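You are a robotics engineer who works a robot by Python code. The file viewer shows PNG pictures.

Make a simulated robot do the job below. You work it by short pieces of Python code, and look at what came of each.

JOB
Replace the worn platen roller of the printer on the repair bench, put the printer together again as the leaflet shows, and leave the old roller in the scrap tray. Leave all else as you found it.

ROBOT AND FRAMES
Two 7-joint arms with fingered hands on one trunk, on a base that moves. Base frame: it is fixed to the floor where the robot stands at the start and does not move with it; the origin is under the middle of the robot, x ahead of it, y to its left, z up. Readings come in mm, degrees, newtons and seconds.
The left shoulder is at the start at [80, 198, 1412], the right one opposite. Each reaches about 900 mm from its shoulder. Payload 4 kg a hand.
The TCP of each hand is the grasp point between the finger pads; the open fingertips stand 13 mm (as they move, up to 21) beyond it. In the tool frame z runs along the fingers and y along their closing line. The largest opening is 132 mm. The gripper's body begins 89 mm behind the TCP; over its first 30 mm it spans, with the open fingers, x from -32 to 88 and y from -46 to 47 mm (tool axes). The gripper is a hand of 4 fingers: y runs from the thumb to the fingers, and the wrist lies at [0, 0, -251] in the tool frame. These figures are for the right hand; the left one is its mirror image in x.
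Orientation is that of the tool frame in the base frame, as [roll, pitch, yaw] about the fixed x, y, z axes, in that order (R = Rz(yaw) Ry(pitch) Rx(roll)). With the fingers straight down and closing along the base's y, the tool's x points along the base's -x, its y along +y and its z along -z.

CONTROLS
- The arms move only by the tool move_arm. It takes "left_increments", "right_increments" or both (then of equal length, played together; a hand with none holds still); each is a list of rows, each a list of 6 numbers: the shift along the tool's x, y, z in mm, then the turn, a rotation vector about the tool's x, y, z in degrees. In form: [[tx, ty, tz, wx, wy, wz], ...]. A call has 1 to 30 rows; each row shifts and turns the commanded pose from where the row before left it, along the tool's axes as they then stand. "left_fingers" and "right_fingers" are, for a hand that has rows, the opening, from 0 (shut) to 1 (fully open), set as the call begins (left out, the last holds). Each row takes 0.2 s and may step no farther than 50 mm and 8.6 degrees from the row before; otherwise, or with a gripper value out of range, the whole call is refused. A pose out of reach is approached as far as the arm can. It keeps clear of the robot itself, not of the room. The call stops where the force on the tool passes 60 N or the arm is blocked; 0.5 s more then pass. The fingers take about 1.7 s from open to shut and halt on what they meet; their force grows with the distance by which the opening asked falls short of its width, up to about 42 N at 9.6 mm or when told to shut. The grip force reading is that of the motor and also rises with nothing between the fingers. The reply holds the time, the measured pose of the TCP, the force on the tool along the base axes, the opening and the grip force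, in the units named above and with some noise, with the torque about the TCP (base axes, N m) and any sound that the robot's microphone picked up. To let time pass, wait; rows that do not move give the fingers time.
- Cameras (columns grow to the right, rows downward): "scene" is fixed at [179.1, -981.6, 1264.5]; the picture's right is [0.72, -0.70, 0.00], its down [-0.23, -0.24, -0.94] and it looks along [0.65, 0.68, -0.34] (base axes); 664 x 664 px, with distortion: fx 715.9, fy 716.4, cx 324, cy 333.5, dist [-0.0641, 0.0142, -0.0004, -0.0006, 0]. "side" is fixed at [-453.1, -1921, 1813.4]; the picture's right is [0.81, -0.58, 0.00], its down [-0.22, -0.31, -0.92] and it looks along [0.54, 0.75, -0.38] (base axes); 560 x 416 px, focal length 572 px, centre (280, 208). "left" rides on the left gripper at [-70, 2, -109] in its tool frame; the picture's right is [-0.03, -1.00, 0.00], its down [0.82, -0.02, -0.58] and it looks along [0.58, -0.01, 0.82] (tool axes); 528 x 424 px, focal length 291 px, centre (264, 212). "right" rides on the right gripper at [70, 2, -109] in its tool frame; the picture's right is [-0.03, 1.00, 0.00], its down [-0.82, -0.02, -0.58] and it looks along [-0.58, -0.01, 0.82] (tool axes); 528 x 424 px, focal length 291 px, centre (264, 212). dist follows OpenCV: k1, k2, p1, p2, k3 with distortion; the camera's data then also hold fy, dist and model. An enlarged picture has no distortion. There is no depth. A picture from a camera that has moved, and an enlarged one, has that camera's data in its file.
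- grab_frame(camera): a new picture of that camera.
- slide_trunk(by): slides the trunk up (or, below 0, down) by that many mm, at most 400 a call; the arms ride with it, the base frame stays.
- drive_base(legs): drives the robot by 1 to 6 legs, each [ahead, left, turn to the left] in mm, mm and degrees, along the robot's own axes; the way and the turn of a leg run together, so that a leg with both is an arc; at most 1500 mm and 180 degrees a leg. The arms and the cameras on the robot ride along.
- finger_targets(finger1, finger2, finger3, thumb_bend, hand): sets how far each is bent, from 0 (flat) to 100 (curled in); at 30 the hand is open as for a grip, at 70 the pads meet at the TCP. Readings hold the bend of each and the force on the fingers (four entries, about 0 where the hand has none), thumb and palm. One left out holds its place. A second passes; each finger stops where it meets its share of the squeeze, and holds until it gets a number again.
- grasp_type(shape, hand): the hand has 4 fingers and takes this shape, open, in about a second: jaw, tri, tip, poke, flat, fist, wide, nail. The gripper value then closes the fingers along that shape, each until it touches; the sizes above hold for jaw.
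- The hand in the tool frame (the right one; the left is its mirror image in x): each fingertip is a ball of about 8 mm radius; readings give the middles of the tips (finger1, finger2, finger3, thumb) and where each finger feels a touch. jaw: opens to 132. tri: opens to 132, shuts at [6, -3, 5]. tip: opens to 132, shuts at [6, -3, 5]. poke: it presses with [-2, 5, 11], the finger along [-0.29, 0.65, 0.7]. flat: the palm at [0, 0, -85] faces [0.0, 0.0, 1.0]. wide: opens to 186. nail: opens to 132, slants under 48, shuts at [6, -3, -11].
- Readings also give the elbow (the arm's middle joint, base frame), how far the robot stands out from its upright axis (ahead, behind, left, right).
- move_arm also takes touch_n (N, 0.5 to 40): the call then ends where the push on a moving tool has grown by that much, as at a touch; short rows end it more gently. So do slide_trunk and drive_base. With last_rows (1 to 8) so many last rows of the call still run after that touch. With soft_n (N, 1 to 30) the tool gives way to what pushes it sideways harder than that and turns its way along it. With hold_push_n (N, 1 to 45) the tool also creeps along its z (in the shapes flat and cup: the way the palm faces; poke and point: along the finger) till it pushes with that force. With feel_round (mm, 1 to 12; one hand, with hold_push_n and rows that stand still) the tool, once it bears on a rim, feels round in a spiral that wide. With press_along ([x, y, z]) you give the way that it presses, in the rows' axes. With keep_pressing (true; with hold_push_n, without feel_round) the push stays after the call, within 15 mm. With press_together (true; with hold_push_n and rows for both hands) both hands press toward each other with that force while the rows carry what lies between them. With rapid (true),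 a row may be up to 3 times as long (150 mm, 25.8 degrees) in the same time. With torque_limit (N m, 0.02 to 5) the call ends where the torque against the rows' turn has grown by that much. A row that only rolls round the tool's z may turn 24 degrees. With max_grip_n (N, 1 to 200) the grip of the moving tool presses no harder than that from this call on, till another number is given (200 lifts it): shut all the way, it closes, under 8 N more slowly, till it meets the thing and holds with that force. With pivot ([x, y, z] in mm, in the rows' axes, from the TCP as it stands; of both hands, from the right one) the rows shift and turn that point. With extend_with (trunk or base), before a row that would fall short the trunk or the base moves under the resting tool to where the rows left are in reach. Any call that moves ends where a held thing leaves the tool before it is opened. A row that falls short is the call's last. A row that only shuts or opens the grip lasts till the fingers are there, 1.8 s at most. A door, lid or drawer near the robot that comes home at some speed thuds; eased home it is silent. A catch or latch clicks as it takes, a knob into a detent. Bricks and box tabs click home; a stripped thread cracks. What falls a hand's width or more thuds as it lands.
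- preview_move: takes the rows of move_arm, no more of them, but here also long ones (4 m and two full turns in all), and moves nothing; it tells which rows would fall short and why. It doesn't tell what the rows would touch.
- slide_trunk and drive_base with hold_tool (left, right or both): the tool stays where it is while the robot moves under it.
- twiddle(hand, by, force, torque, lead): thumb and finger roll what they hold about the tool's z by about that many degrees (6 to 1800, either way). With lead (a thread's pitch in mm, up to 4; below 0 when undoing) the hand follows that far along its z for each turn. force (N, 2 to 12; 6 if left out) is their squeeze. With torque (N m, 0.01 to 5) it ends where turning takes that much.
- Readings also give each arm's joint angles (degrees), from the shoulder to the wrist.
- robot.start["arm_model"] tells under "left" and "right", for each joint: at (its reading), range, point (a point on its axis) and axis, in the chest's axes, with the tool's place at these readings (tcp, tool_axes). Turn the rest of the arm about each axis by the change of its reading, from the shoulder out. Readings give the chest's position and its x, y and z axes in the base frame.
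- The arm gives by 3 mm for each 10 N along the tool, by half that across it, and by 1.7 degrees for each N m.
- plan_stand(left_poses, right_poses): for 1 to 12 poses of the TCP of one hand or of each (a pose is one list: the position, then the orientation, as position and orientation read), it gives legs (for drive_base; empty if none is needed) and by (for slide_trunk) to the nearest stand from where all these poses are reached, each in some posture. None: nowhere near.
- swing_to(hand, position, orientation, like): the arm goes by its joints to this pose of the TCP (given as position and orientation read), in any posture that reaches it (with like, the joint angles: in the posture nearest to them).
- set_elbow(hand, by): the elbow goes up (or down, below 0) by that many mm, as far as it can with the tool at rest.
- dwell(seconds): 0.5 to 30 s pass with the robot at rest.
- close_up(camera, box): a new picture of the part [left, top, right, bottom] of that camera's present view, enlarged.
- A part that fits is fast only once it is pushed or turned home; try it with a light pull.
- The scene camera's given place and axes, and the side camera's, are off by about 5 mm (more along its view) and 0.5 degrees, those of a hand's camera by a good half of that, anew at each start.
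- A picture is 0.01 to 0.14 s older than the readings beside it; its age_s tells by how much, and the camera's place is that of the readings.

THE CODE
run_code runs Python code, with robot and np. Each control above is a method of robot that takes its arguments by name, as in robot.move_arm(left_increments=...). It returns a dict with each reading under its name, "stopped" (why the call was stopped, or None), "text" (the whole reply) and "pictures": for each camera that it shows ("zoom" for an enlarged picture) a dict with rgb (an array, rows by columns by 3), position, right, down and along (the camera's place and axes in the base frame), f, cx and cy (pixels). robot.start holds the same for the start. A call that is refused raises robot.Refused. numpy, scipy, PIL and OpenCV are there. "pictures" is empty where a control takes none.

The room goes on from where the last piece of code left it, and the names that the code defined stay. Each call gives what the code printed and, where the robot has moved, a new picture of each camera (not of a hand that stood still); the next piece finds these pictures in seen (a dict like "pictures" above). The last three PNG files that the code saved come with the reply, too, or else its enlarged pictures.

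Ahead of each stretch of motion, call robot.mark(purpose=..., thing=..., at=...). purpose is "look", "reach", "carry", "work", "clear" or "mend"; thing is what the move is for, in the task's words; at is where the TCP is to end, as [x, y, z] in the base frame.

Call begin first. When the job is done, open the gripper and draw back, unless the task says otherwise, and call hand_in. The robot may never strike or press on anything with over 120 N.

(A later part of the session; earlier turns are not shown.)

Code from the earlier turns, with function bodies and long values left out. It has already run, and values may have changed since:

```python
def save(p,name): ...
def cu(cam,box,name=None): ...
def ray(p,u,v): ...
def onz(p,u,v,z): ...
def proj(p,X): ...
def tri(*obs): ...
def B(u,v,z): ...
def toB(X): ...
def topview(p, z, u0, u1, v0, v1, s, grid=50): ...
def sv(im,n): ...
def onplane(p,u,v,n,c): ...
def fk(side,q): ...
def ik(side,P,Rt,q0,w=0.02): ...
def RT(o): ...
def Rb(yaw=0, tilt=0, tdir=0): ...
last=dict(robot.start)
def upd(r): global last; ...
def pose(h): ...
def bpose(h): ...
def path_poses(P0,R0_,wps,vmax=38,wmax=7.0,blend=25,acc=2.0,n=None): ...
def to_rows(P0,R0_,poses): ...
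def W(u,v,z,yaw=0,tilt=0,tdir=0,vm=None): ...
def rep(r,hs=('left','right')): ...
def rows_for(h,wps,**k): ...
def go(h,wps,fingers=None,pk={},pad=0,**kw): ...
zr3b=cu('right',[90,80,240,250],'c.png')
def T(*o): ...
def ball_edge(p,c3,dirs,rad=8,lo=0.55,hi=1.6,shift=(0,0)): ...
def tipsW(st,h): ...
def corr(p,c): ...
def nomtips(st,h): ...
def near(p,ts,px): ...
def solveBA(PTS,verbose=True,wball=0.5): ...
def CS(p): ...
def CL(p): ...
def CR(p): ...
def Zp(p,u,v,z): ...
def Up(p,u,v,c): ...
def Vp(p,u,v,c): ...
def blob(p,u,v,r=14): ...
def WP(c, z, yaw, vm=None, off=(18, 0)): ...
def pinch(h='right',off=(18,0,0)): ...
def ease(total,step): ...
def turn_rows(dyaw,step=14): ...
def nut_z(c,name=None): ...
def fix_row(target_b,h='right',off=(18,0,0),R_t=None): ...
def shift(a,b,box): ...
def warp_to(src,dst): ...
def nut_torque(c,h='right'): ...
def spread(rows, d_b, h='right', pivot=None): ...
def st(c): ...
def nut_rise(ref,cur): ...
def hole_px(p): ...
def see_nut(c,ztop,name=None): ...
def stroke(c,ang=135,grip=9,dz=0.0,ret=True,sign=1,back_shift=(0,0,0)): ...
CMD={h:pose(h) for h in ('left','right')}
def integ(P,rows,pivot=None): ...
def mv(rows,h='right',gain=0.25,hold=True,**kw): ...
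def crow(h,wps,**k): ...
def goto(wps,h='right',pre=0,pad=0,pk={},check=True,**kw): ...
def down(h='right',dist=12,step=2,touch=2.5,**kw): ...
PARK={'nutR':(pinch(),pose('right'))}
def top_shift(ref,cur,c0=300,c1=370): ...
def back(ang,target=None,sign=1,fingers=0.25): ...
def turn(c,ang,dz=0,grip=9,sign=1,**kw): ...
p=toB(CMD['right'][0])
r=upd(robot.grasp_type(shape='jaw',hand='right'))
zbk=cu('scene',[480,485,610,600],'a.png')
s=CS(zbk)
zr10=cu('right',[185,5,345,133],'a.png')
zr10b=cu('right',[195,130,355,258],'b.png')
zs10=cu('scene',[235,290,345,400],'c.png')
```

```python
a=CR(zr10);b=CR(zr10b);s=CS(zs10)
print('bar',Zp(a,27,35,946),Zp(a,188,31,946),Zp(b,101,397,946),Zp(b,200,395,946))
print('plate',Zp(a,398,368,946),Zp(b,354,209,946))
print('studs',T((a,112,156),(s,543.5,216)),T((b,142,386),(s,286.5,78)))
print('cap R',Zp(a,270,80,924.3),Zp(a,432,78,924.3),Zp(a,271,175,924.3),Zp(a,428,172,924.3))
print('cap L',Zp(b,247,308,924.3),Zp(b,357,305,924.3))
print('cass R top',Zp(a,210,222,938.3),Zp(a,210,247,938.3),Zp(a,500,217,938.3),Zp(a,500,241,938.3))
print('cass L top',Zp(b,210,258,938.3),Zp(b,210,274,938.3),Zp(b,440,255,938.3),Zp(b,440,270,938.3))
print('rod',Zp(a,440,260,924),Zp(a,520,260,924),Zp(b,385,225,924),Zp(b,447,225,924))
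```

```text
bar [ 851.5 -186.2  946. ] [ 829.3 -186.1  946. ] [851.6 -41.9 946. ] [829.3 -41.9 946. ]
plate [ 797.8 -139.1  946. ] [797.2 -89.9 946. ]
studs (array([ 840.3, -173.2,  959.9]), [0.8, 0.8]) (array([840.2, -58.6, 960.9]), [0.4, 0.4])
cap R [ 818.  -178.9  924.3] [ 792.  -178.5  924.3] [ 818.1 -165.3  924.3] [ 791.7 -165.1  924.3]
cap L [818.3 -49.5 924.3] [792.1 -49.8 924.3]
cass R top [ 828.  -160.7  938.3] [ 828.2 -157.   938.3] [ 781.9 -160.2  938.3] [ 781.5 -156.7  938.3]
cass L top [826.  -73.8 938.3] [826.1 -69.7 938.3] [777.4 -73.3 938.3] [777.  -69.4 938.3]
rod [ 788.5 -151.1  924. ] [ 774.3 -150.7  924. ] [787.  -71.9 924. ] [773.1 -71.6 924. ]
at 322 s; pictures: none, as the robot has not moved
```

```python
r=goto([W(825,-114.2,975,90,vm=12),W(825,-114.2,948,90,vm=8)],pre=1,pad=1,pk=dict(blend=10),right_fingers=0.52)
zh1=cu('right',[130,0,400,320],'a.png'); zs_=cu('scene',[235,290,345,400],'b.png')
```

```text
right [825.62, -112.02, 948.4] yaw 90.1 z [0.0, -0.002, -1.0] F(b) [0.8 0.3 0.6] M [0.03, 0.03, 0.04] w 68.3 gf 0.0 ff [0.1, 0.1, 0.0, 0.1, 0.0, 0.0] q [-27.5, 4.5, 31.0, 71.1, 129.3, 135.5, -23.1]
t 326.3 stopped: None | left joints allow a turn about the tool's z of: [110.0, -250.0] / right joints allow a turn about the tool's z of: [200.0, -160.0] / stops so far: 1 | chest [320.0, -192.7, 1431.8]
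   cmd [ 825.2 -113.7  948.1] rows 10
at 326 s; pictures: scene, right, side, a.png, b.png
```

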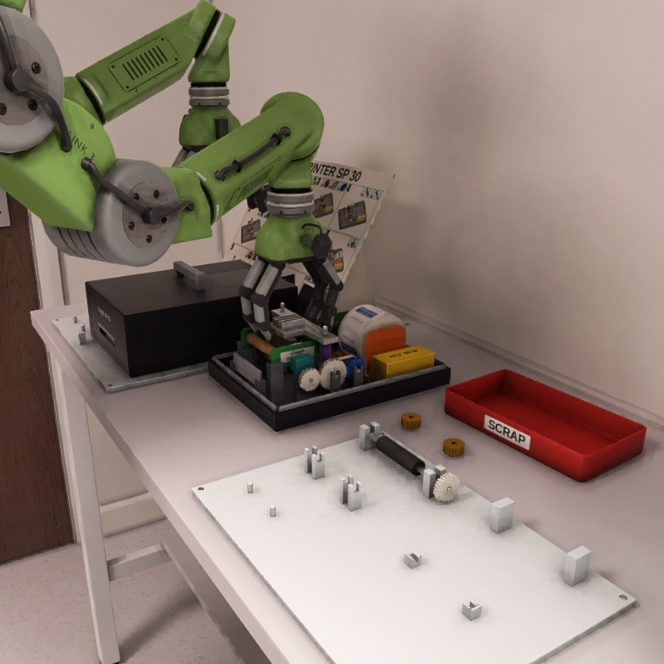

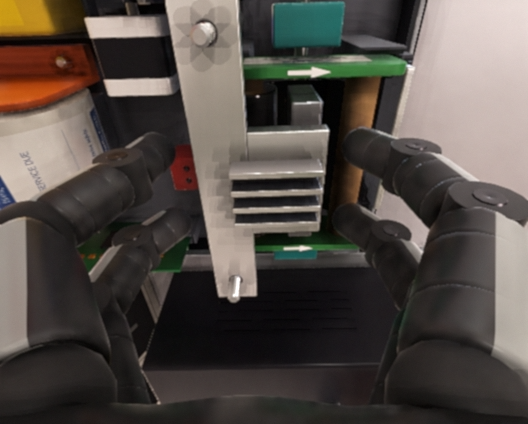

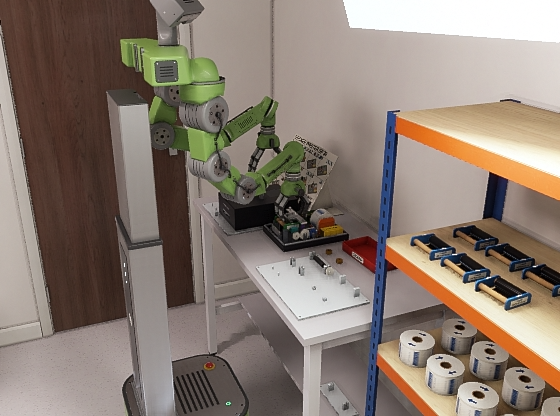

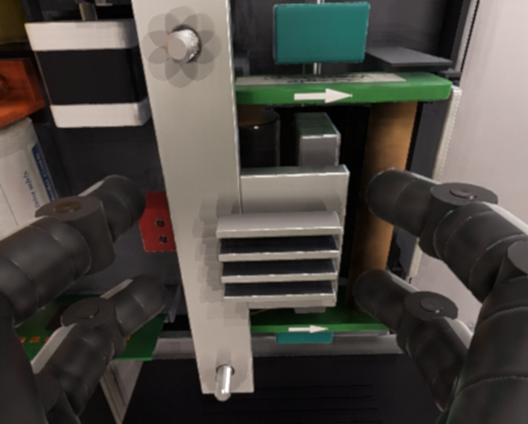

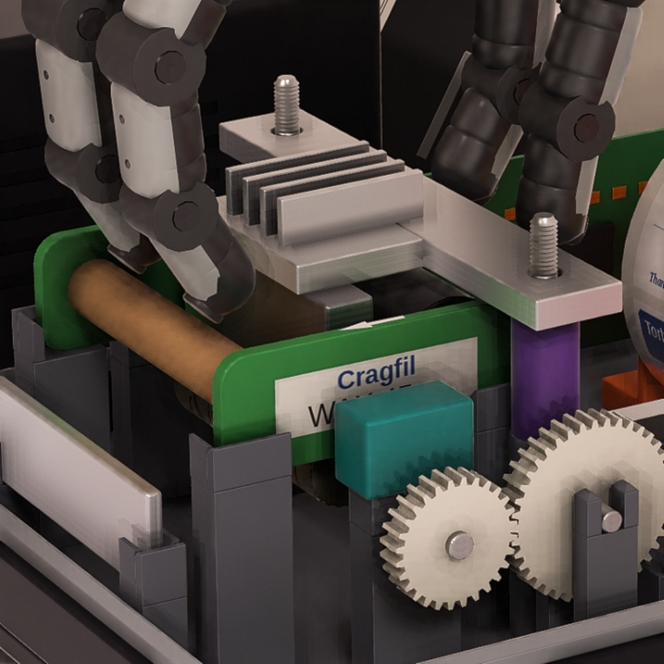

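```python
r=mv(spread([[0]*6],(0,-0.7,-0.6))+[[0]*6]*4,right_fingers=0.0,max_grip_n=25); rep(r,('right',)); print(last['right_fingertips'],last.get('right_touch'))
HEAD_HOME=pose('right'); zh_home=cu('right',[130,0,400,320],'a.png'); HEAD_HOME_F=robot.grab_frame(camera='right')['pictures']['right']
robot.mark(purpose='carry',thing='print head',at=B(813,-560,893).tolist())
r=mv([[0,0,-d,0,0,0] for d in (1.5,3,4,5,5,5,5,5,5,4,2.5)],touch_n=10,hold=False); rep(r,('right',)); print(last['right_fingertips'],last.get('right_touch'))
zh_up=cu('right',[130,0,400,320],'b.png'); zs_=cu('scene',[235,270,345,380],'c.png')
```

```text
right [825.46, -112.26, 946.3] yaw 90.1 z [0.0, -0.002, -1.0] F(b) [ 0.6 -0.3  0.3] M [-0.01, -0.03, 0.02] w 47.6 gf 24.6 ff [22.5, 22.1, 21.3, 0.0, 23.4, 0.1] q [-27.5, 4.6, 30.7, 71.1, 129.6, 135.1, -22.9]
t 328.1 stopped: None | left joints allow a turn about the tool's z of: [110.0, -250.0] / right joints allow a turn about the tool's z of: [200.0, -160.0] / stops so far: 1 | chest [320.1, -192.7, 1431.8]
[[18.5, 33.0, 5.6], [-18.3, 32.9, 4.8], [-17.8, -30.6, 5.4], [18.5, -31.4, 4.8]] [[18.3, 27.6, 4.6], [-18.5, 28.0, 5.3], [-18.2, -26.2, 4.5], [17.6, -26.1, 4.3]]
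right [826.59, -112.73, 991.5] yaw 90.1 z [0.0, 0.0, -1.0] F(b) [ 0.6  0.9 -1.9] M [-0.0, 0.02, -0.01] w 47.6 gf 24.9 ff [22.7, 22.1, 21.3, 0.1, 23.5, 0.0] q [-27.5, 2.5, 39.7, 69.9, 121.2, 146.3, -31.4]
t 330.7 stopped: None | right joints allow a turn about the tool's z of: [210.0, -150.0] / stops so far: 1 | chest [320.2, -192.8, 1431.8]
[[18.5, 33.0, 5.6], [-18.3, 32.9, 4.8], [-17.8, -30.6, 5.4], [18.5, -31.4, 4.8]] [[17.3, 27.9, 5.2], [-17.8, 27.9, 4.8], [-17.9, -25.7, 4.9], [18.3, -26.2, 5.2]]
at 331 s; pictures: scene, right, side, a.png, b.png, c.png
```

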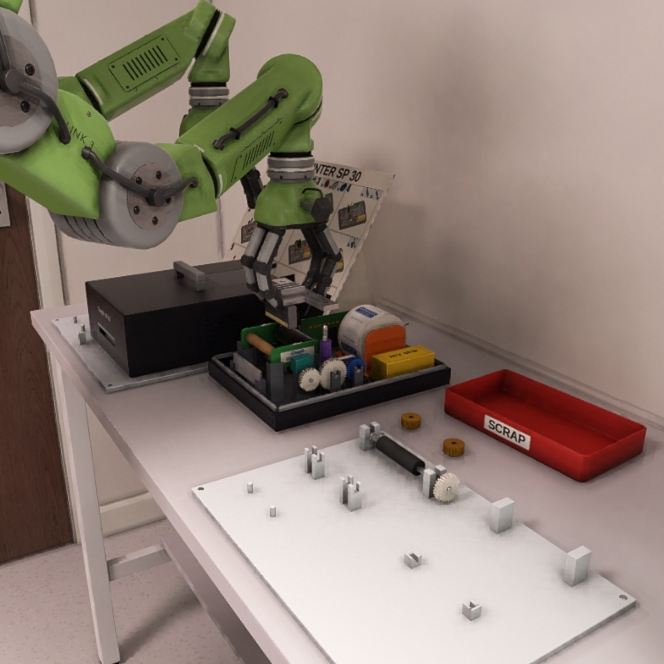

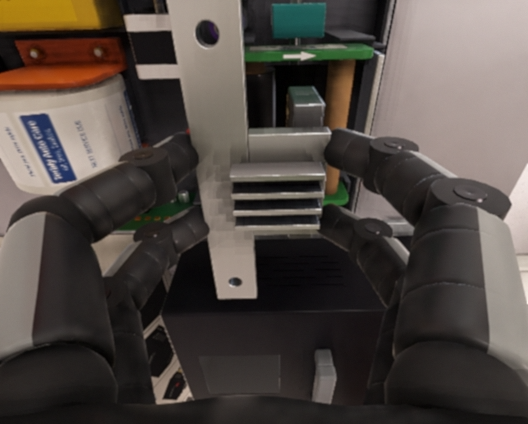

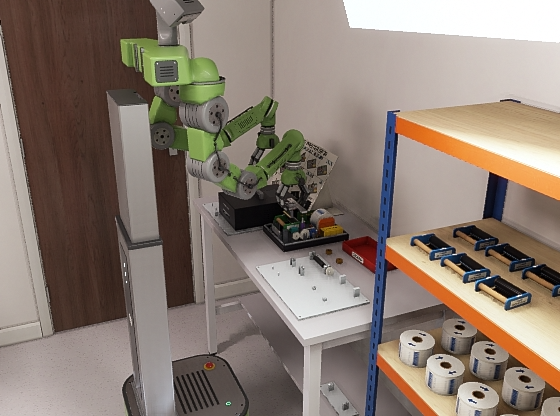

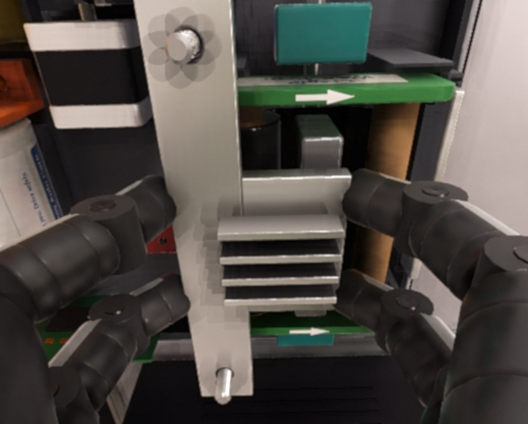

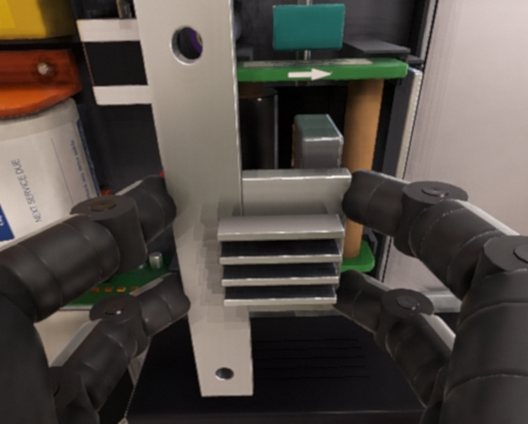

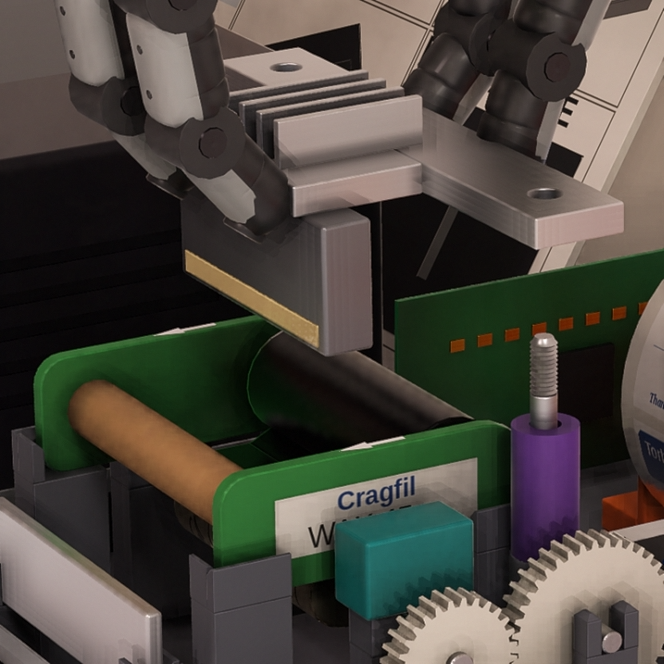

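```python
HEAD_UP=pose('right'); HEAD_UP_F=seen['right']
r=goto([W(824,-200,1000,90.1),W(813.6,-558.5,965,90.1),W(813.6,-558.5,899,90.1,vm=22)],pk=dict(blend=45,vmax=36))
zq=cu('scene',[470,440,630,600],'a.png')
if r and not r['stopped']: r=down(dist=12,step=1.5,touch=3)
zq=cu('scene',[470,440,630,600],'b.png')
```

```text
right [813.21, -558.09, 900.1] yaw 90.1 z [0.0, 0.0, -1.0] F(b) [-0.  -0.3 -1.6] M [-0.01, -0.01, -0.01] w 47.5 gf 25.0 ff [22.4, 22.3, 21.3, 0.0, 23.3, 0.0] q [32.1, 3.9, 33.3, 60.5, 138.8, 120.8, -73.4]
t 335.4 stopped: None | left joints allow a turn about the tool's z of: [100.0, -250.0] / right joints allow a turn about the tool's z of: [250.0, -100.0] / stops so far: 1 | chest [319.4, -195.1, 1426.3]
   cmd [ 813.5 -558.4  899.3] rows 18
right [814.49, -557.4, 894.9] yaw 90.0 z [-0.005, 0.002, -1.0] F(b) [-0.8 -0.4  0. ] M [-0.02, 0.08, -0.02] w 47.5 gf 24.6 ff [22.5, 22.3, 21.4, 0.0, 23.2, 0.0] q [32.0, 4.4, 32.5, 60.0, 139.3, 119.8, -72.8]
t 337.0 stopped: stopped in row 5 (right hand): the force on the tool changed by as much as was asked; the commanded pose now lies on the row's line, as far along as the tool got | right joints allow a turn about the tool's z of: [250.0, -100.0] / stops so far: 1 / stopped in row 5 (right hand): the force on the tool changed by as much as was asked; the commanded pose now lies on the row's line, as far along as the tool got | chest [319.4, -195.0, 1426.3]
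at 337 s; pictures: scene, right, side, a.png, b.png
```

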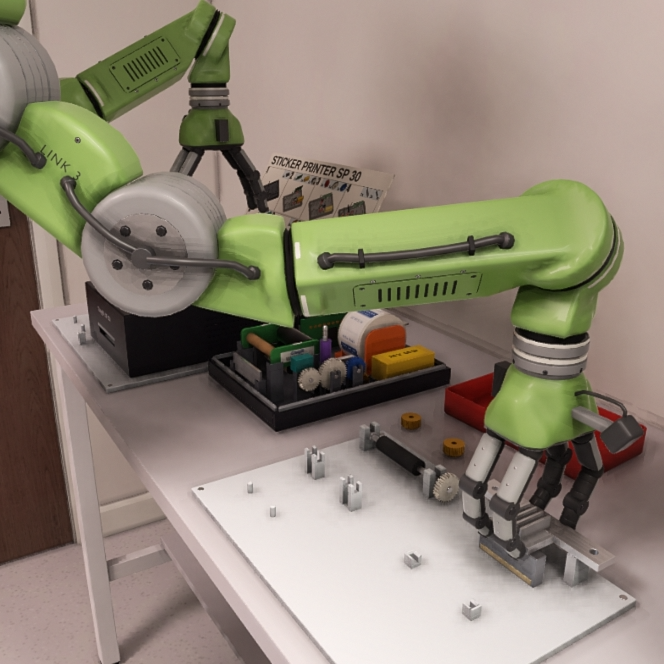

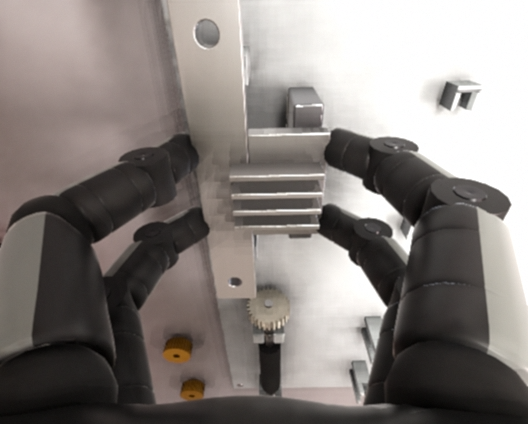

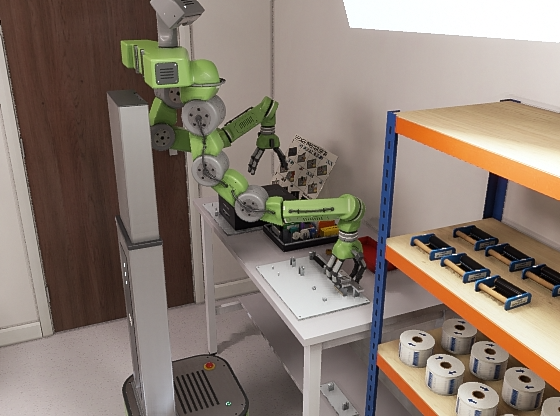

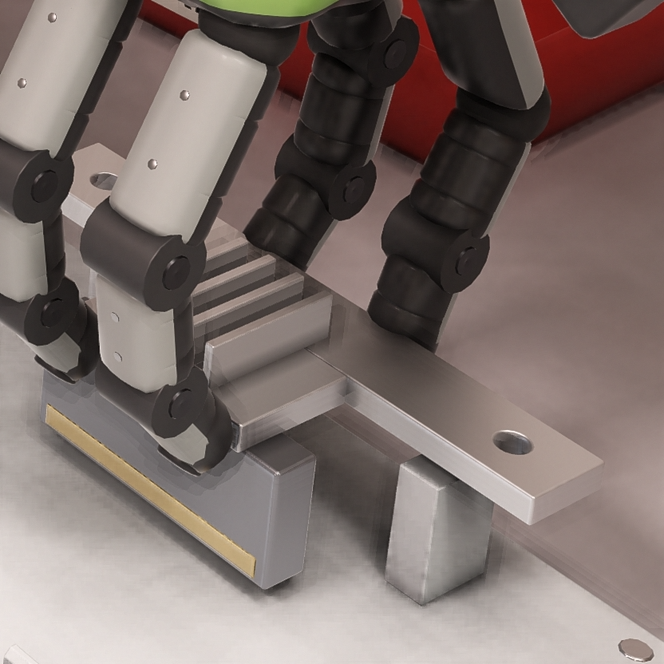

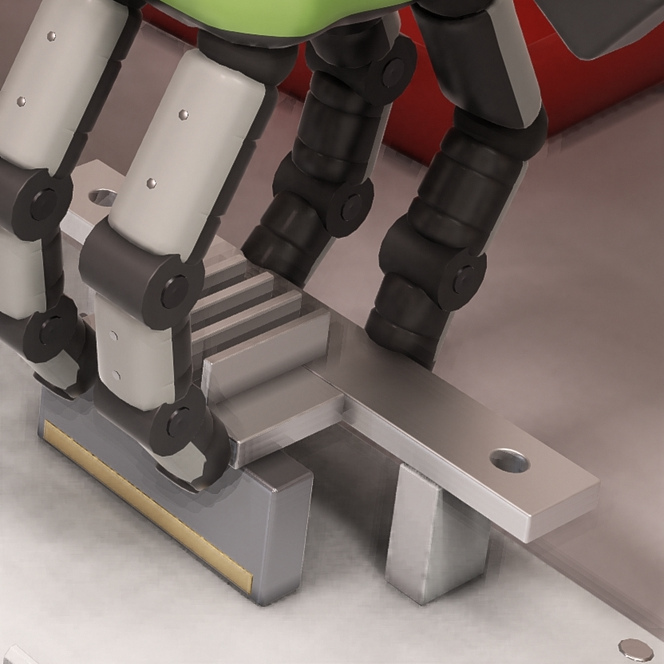

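```python
r=mv([[0,0,0,-a,0,0] for a in (0.6,1.0,1.0,0.8,0.5)]+[[0]*6]*2,pivot=[0,13.3,38.4]); rep(r,('right',)); print(last.get('right_mean force'))
zq=cu('scene',[470,440,630,600],'b.png')
```

```text
right [815.93, -557.39, 897.1] yaw 89.8 z [-0.065, 0.0, -0.998] F(b) [0.1 0.7 2.4] M [0.0, -0.1, 0.05] w 47.5 gf 25.0 ff [23.0, 23.0, 22.1, 0.1, 23.3, 0.0] q [31.0, 7.9, 31.8, 55.7, 136.2, 122.0, -73.2]
t 338.5 stopped: None | left joints allow a turn about the tool's z of: [110.0, -250.0] / right joints allow a turn about the tool's z of: [250.0, -100.0] / stops so far: 1 | chest [319.1, -193.4, 1427.9]
[-0.59, 0.38, 2.85]
at 339 s; pictures: scene, right, side, b.png
```

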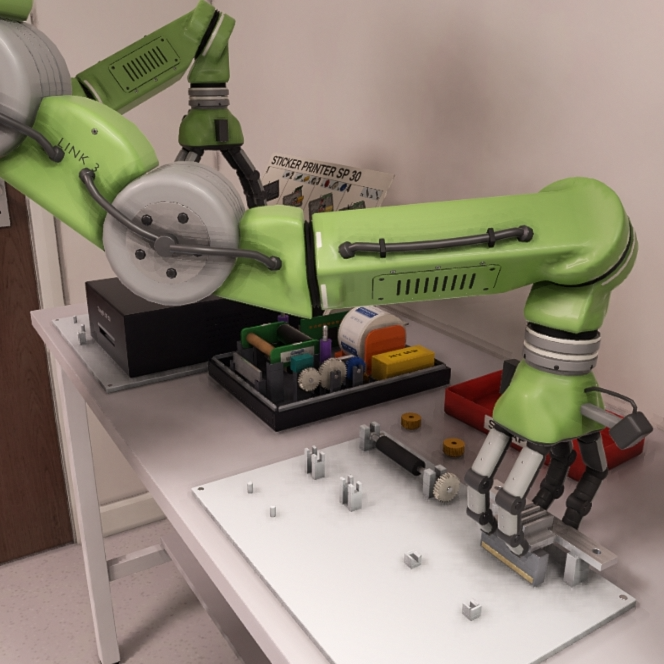

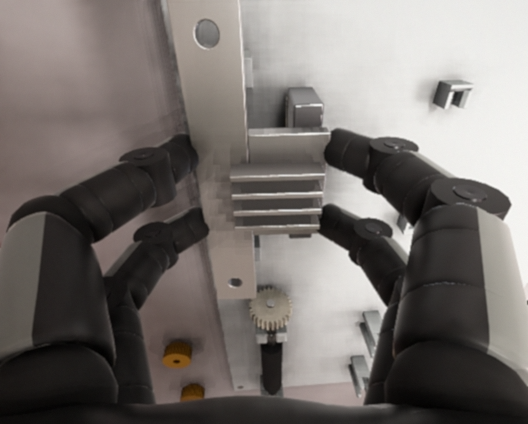

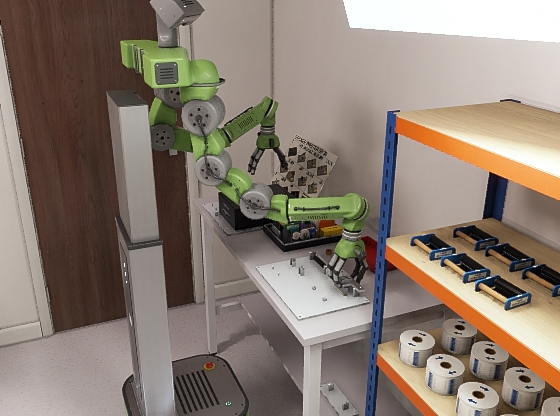

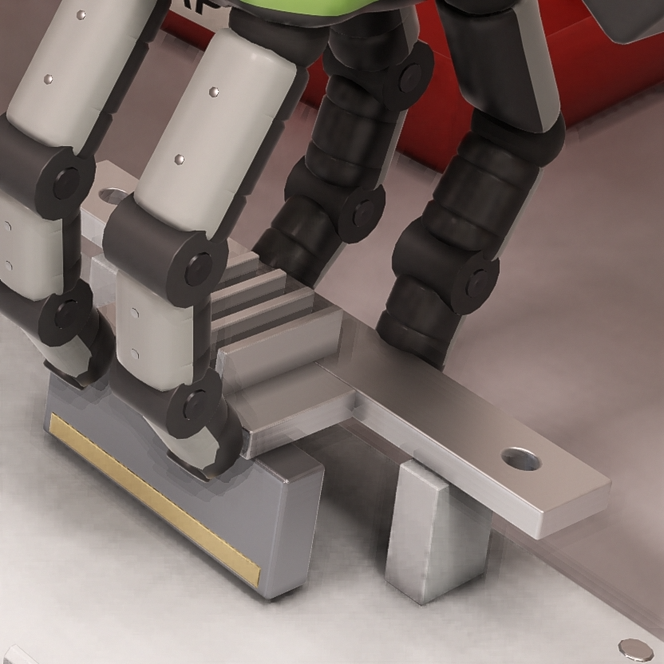

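```python
robot.mark(purpose='mend',thing='print head',at=B(814.5,-557.4,894.9).tolist())
r=mv([[0,0,0,a,0,0] for a in (0.6,1.1,1.1,0.7,0.2)]+[[0]*6]*2,pivot=[0,13.3,38.4]); rep(r,('right',)); print(last.get('right_mean force'))
zq=cu('scene',[470,440,630,600],'b.png')
```

```text
right [812.61, -558.12, 895.7] yaw 89.9 z [-0.009, -0.002, -1.0] F(b) [0.1 0.5 0.3] M [0.02, 0.06, -0.03] w 47.5 gf 24.9 ff [22.9, 22.9, 22.3, 0.1, 23.2, 0.0] q [32.0, 4.3, 32.6, 60.0, 138.9, 119.8, -72.8]
t 340.0 stopped: None | left joints allow a turn about the tool's z of: [110.0, -250.0] / right joints allow a turn about the tool's z of: [250.0, -100.0] / stops so far: 1 | chest [319.6, -193.8, 1427.8]
[0.19, 0.0, -0.21]
at 340 s; pictures: scene, right, side, b.png
```

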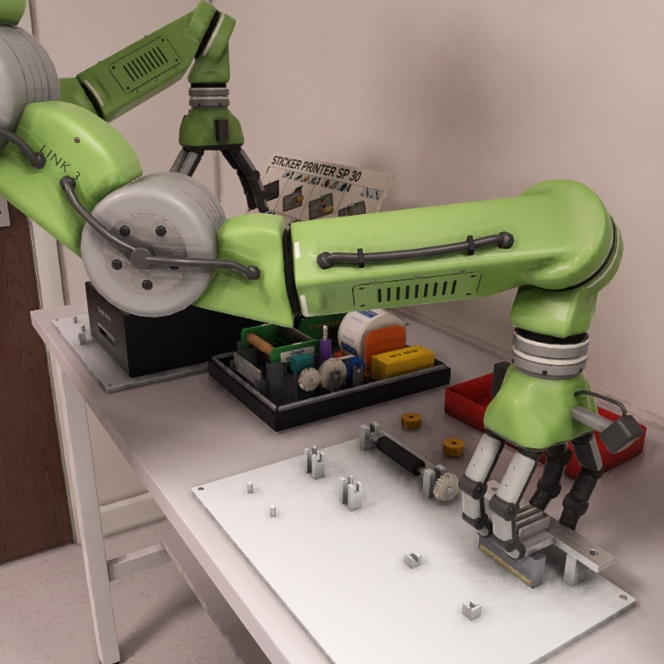

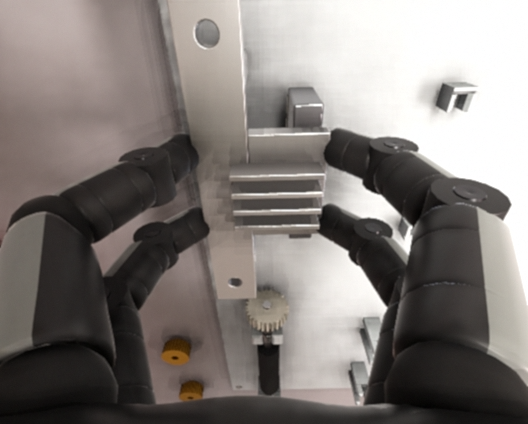

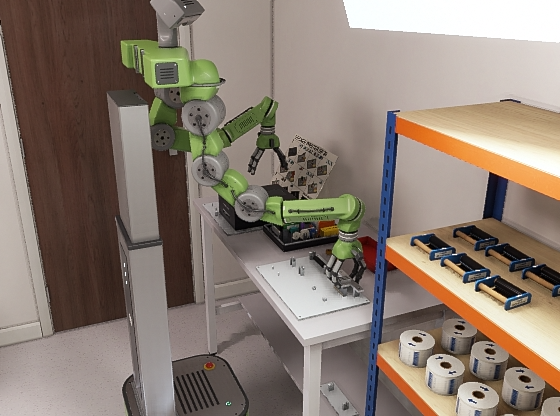

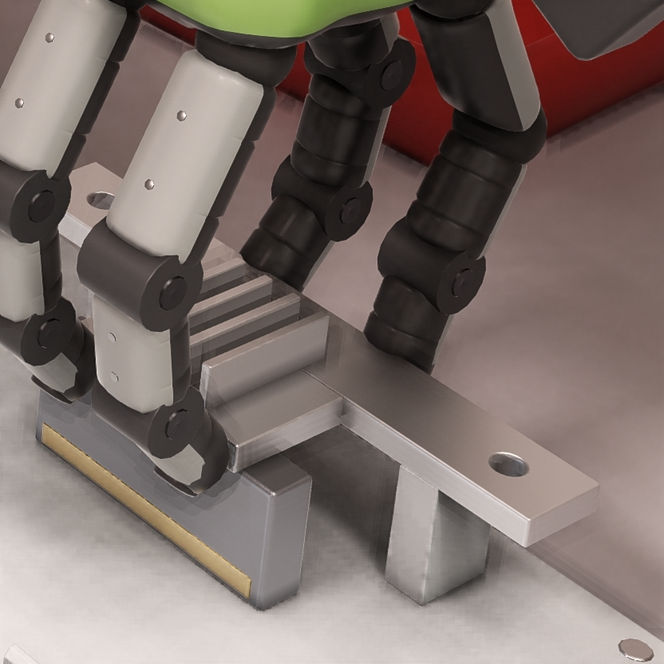

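```python
PARK['head']=(toB(CMD['right'][0]),CMD['right'],pose('right')); HEAD_PARK_F=seen['right']; print(PARK['head'][0])
robot.mark(purpose='reach',thing='ribbon cassette',at=B(806,-114.3,928).tolist())
p=toB(CMD['right'][0])
r=goto([W(p[0],p[1],935,90,vm=20),W(810,-480,985,90),W(806,-114.3,990,90)],pre=1,pad=1,pk=dict(blend=30,vmax=38),right_fingers=0.62,max_grip_n=200)
zc1=cu('right',[150,0,400,260],'a.png'); zs11=cu('scene',[235,290,345,400],'b.png'); zq2=cu('scene',[470,440,630,600],'c.png')
```

```text
[ 814.1 -557.6  895.1]
right [804.58, -114.6, 990.1] yaw 89.9 z [0.0, 0.003, -1.0] F(b) [ 0.1 -0.7  0.4] M [-0.01, 0.01, 0.01] w 79.7 gf 0.0 ff [0.0, 0.0, 0.0, 0.0, 0.0, 0.0] q [-28.6, -2.0, 41.5, 74.3, 118.3, 150.0, -33.1]
t 345.7 stopped: None | left joints allow a turn about the tool's z of: [110.0, -250.0] / right joints allow a turn about the tool's z of: [210.0, -160.0] / stops so far: 1 | chest [319.5, -193.0, 1426.1]
   cmd [ 805.6 -114.4  990. ] rows 19
at 346 s; pictures: scene, right, side, a.png, b.png, c.png
```

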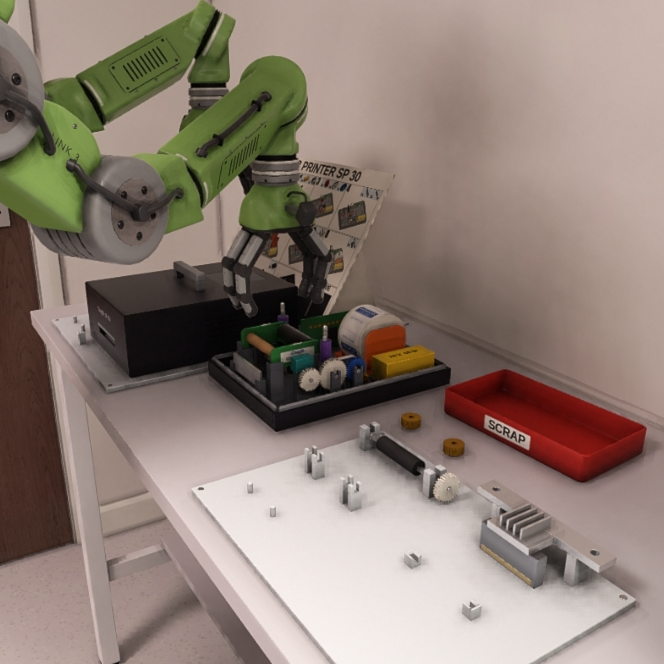

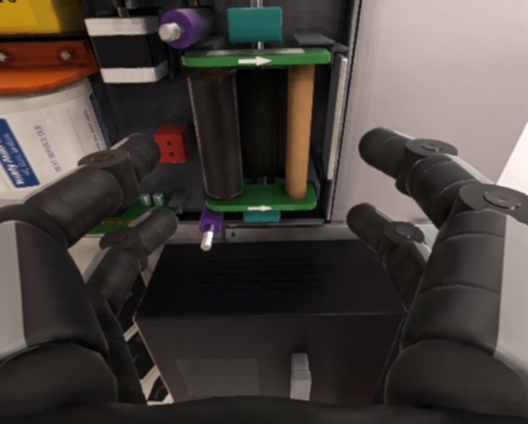

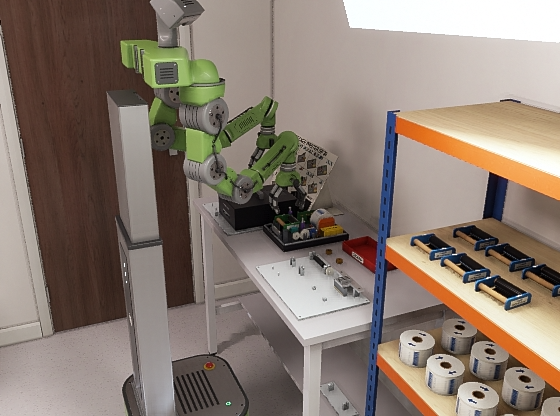

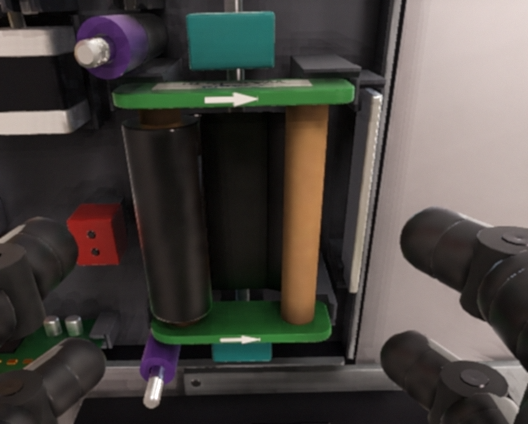

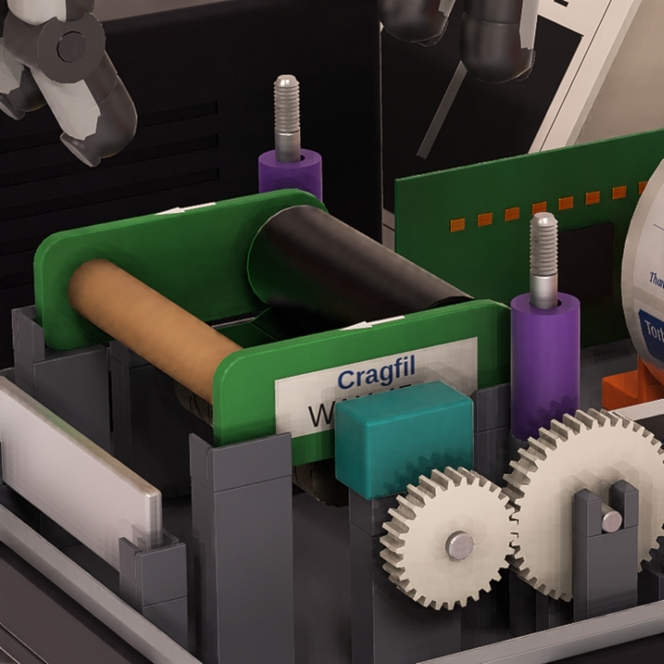

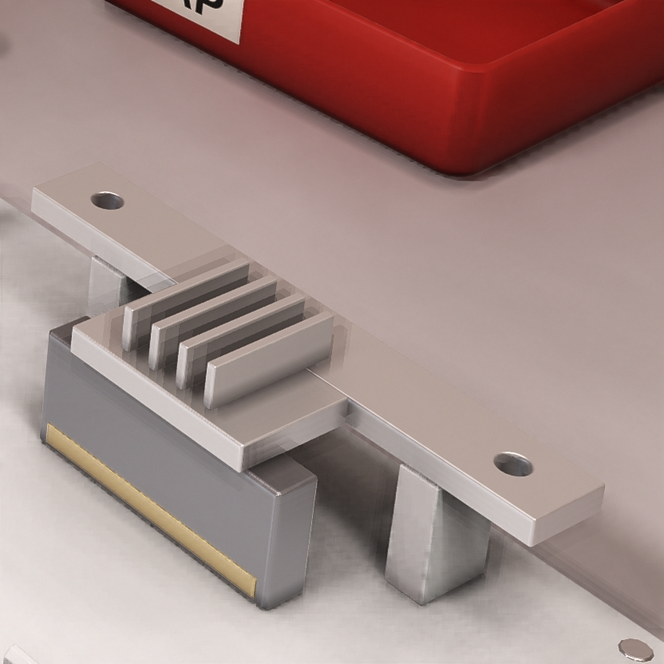

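```python
V11=dict(seen)
a=CR(zc1);s=CS(zs11)
print('rod L end centre',Vp(s,95,287,-73.5),'spool L end',Vp(s,295,260,-78))
for z in (924,):
    print('rod',Zp(a,285,125,z),Zp(a,327,125,z),Zp(a,282,300,z),Zp(a,316,300,z))
    print('spool',Zp(a,123,135,z),Zp(a,202,135,z),Zp(a,147,295,z),Zp(a,212,295,z))
print('plate R',Zp(a,113,100,933),Zp(a,354,95,933),'L',Zp(a,152,330,933),Zp(a,332,326,933))
print('studs',Zp(a,91,53,960),Zp(a,152,400,960))
print('red',T((a,125,263),(s,0,0))[0] if 0 else Zp(a,122,262,900))
zc2=cu('right',[170,10,350,130],'a.png'); zc3=cu('right',[180,150,340,260],'b.png'); zl11=cu('left',[200,215,310,305],'c.png')
```

```text
rod L end centre [781.7 -73.5 924. ] spool L end [831.5 -78.  922.6]
rod [ 787.7 -148.1  924. ] [ 773.6 -147.7  924. ] [787.4 -80.3 924. ] [773.2 -79.9 924. ]
spool [ 842.7 -146.3  924. ] [ 815.8 -145.6  924. ] [843.7 -84.1 924. ] [816.6 -83.4 924. ]
plate R [ 841.8 -158.3  933. ] [ 767.2 -157.8  933. ] L [841.8 -72.5 933. ] [767.2 -72.7 933. ]
studs [ 838.3 -172.6  960. ] [839.4 -57.9 960. ]
red [858.6 -87.9 900. ]
at 346 s; pictures: a.png, b.png, c.png
```

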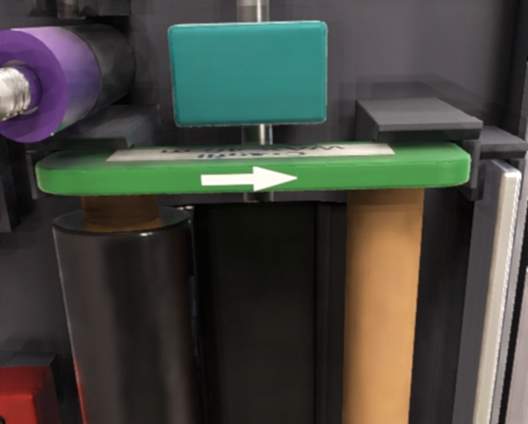

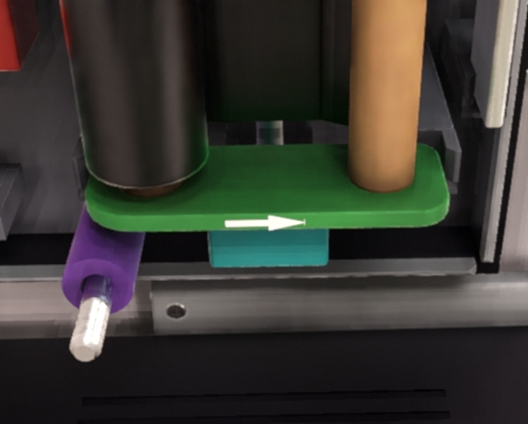

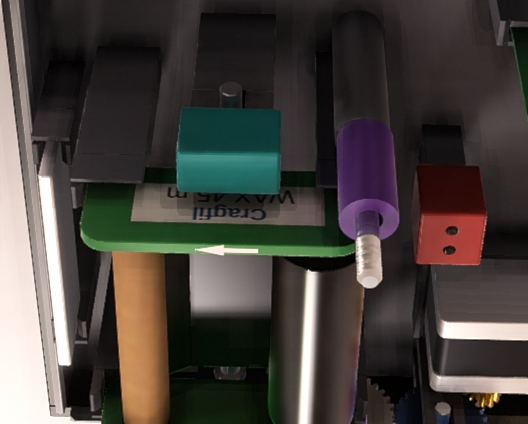

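```python
l=CL(zl11)
print('red holes',T((l,451,230),(a,96,252)),T((l,449,250),(a,93,236)))
print('red corners',[Zp(l,*q,905) for q in [(417,264),(481,264),(417,205)]])
print('motor',T((l,437,337),(a,78,133)))
print('peel',T((l,66,366),(a,378,97)),T((l,55,175),(a,356,292)))
```

```text
red holes (array([868.2, -94.9, 904.2]), [0.3, 0.3]) (array([ 868. , -102.5,  904.6]), [0.5, 0.5])
red corners [array([ 859.7, -108.3,  905. ]), array([ 878.2, -107.9,  905. ]), array([858. , -84.7, 905. ])]
motor (array([ 867. , -143. ,  901.7]), [1.5, 1.5])
peel (array([ 754.2, -153.2,  906.7]), [0.8, 0.8]) (array([755.5, -74. , 906.9]), [2.8, 2.8])
at 346 s; pictures: none, as the robot has not moved
```

```python
r=goto([W(809.6,-114.5,955,90,vm=14),W(809.6,-114.5,928.3,90,vm=8)],pad=1,pk=dict(blend=10),right_fingers=0.65)
zs_=cu('scene',[235,290,345,400],'b.png')
```

```text
right [809.27, -115.0, 927.5] yaw 90.1 z [0.003, -0.003, -1.0] F(b) [-0.7  0.4  0.4] M [-0.03, 0.01, 0.02] w 83.0 gf 0.0 ff [0.0, 0.0, 0.0, 0.0, 0.0, 0.1] q [-28.6, 2.4, 28.0, 75.3, 130.3, 133.6, -20.9]
t 347.6 stopped: None | left joints allow a turn about the tool's z of: [110.0, -250.0] / right joints allow a turn about the tool's z of: [190.0, -160.0] / stops so far: 1 | chest [319.4, -193.2, 1426.1]
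   cmd [ 809.5 -114.6  928.1] rows 9
at 348 s; pictures: scene, right, side, b.png
```

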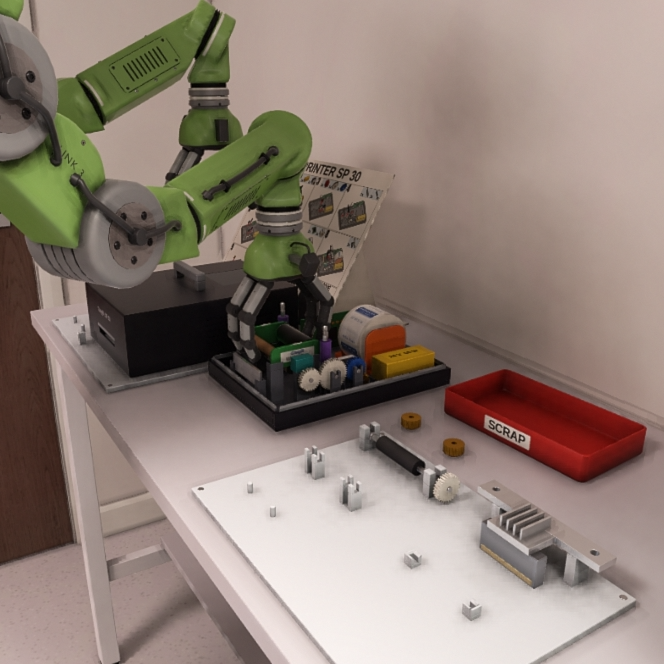

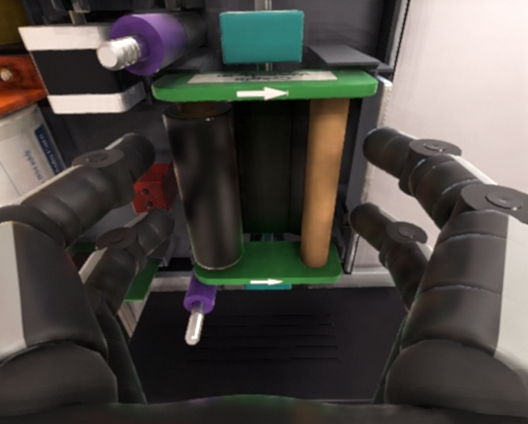

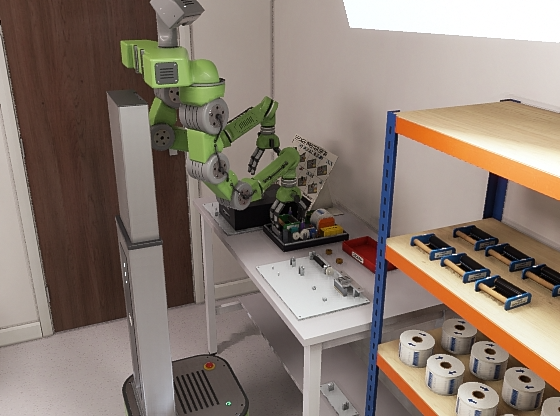

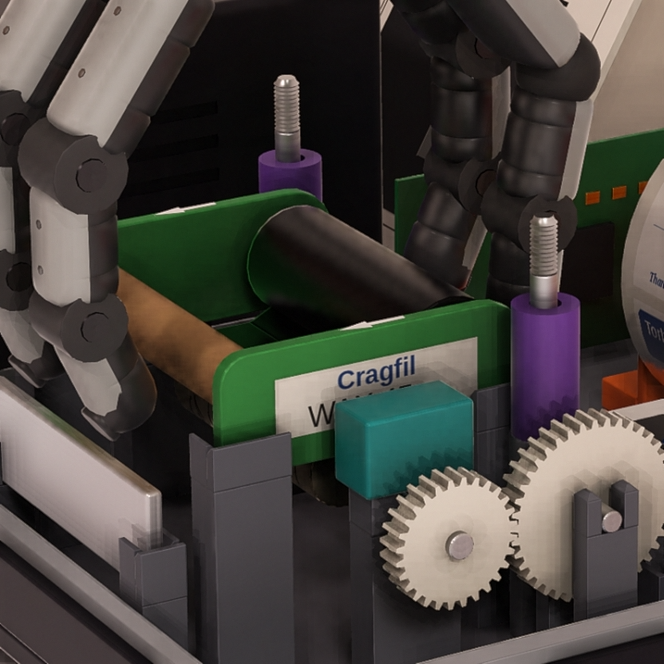

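```python
r=mv(spread([[0]*6],(0.6,0,0))+[[0]*6]*4,right_fingers=0.0,max_grip_n=15); rep(r,('right',)); print(last['right_fingertips'],last.get('right_touch'))
CAS_HOME=(CMD['right'],pose('right')); CAS_HOME_F=robot.grab_frame(camera='right')['pictures']['right']; zcas_home=cu('right',[130,0,400,320],'a.png'); zcas_home_s=cu('scene',[235,290,345,400])
robot.mark(purpose='carry',thing='ribbon cassette',at=B(670,-130,868).tolist())
r=mv([[0,0,-d,0,0,0] for d in (1.5,3,4,5,5,5,5,5,5,4,2.5)],touch_n=12,hold=False); rep(r,('right',)); print(last['right_fingertips'],last.get('right_touch'))
zcas_up=cu('right',[130,0,400,320],'b.png'); zs_=cu('scene',[235,290,345,400],'c.png')
```

```text
right [809.47, -114.96, 927.6] yaw 90.1 z [0.003, -0.003, -1.0] F(b) [-0.2  0.1 -0.8] M [-0.05, 0.02, 0.0] w 61.1 gf 14.7 ff [13.1, 13.1, 13.4, 0.0, 12.8, 0.0] q [-28.6, 2.3, 28.0, 75.3, 130.3, 133.6, -20.9]
t 350.0 stopped: None | left joints allow a turn about the tool's z of: [110.0, -250.0] / right joints allow a turn about the tool's z of: [190.0, -160.0] / stops so far: 1 | chest [319.5, -193.1, 1426.0]
[[17.8, 39.4, 5.1], [-17.6, 38.7, 5.2], [-17.9, -39.3, 4.7], [18.4, -39.0, 5.2]] [[17.6, 33.9, 5.3], [-18.3, 33.7, 5.4], [-18.3, -32.8, 5.1], [17.6, -34.0, 4.9]]
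right [810.49, -115.86, 972.9] yaw 90.1 z [0.003, -0.003, -1.0] F(b) [-0.3 -0.1 -0.4] M [-0.0, 0.02, -0.02] w 61.1 gf 15.0 ff [13.1, 13.1, 13.4, 0.0, 12.9, 0.1] q [-28.5, 0.1, 36.6, 74.9, 121.8, 145.1, -29.5]
t 352.6 stopped: None | right joints allow a turn about the tool's z of: [210.0, -160.0] / stops so far: 1 | chest [319.5, -193.1, 1426.1]
[[17.8, 39.4, 5.1], [-17.6, 38.7, 5.2], [-17.9, -39.3, 4.7], [18.4, -39.0, 5.2]] [[18.2, 34.2, 5.0], [-17.6, 33.6, 5.0], [-18.1, -33.3, 5.2], [17.9, -33.4, 5.4]]
at 353 s; pictures: scene, right, side, a.png, b.png, c.png
```

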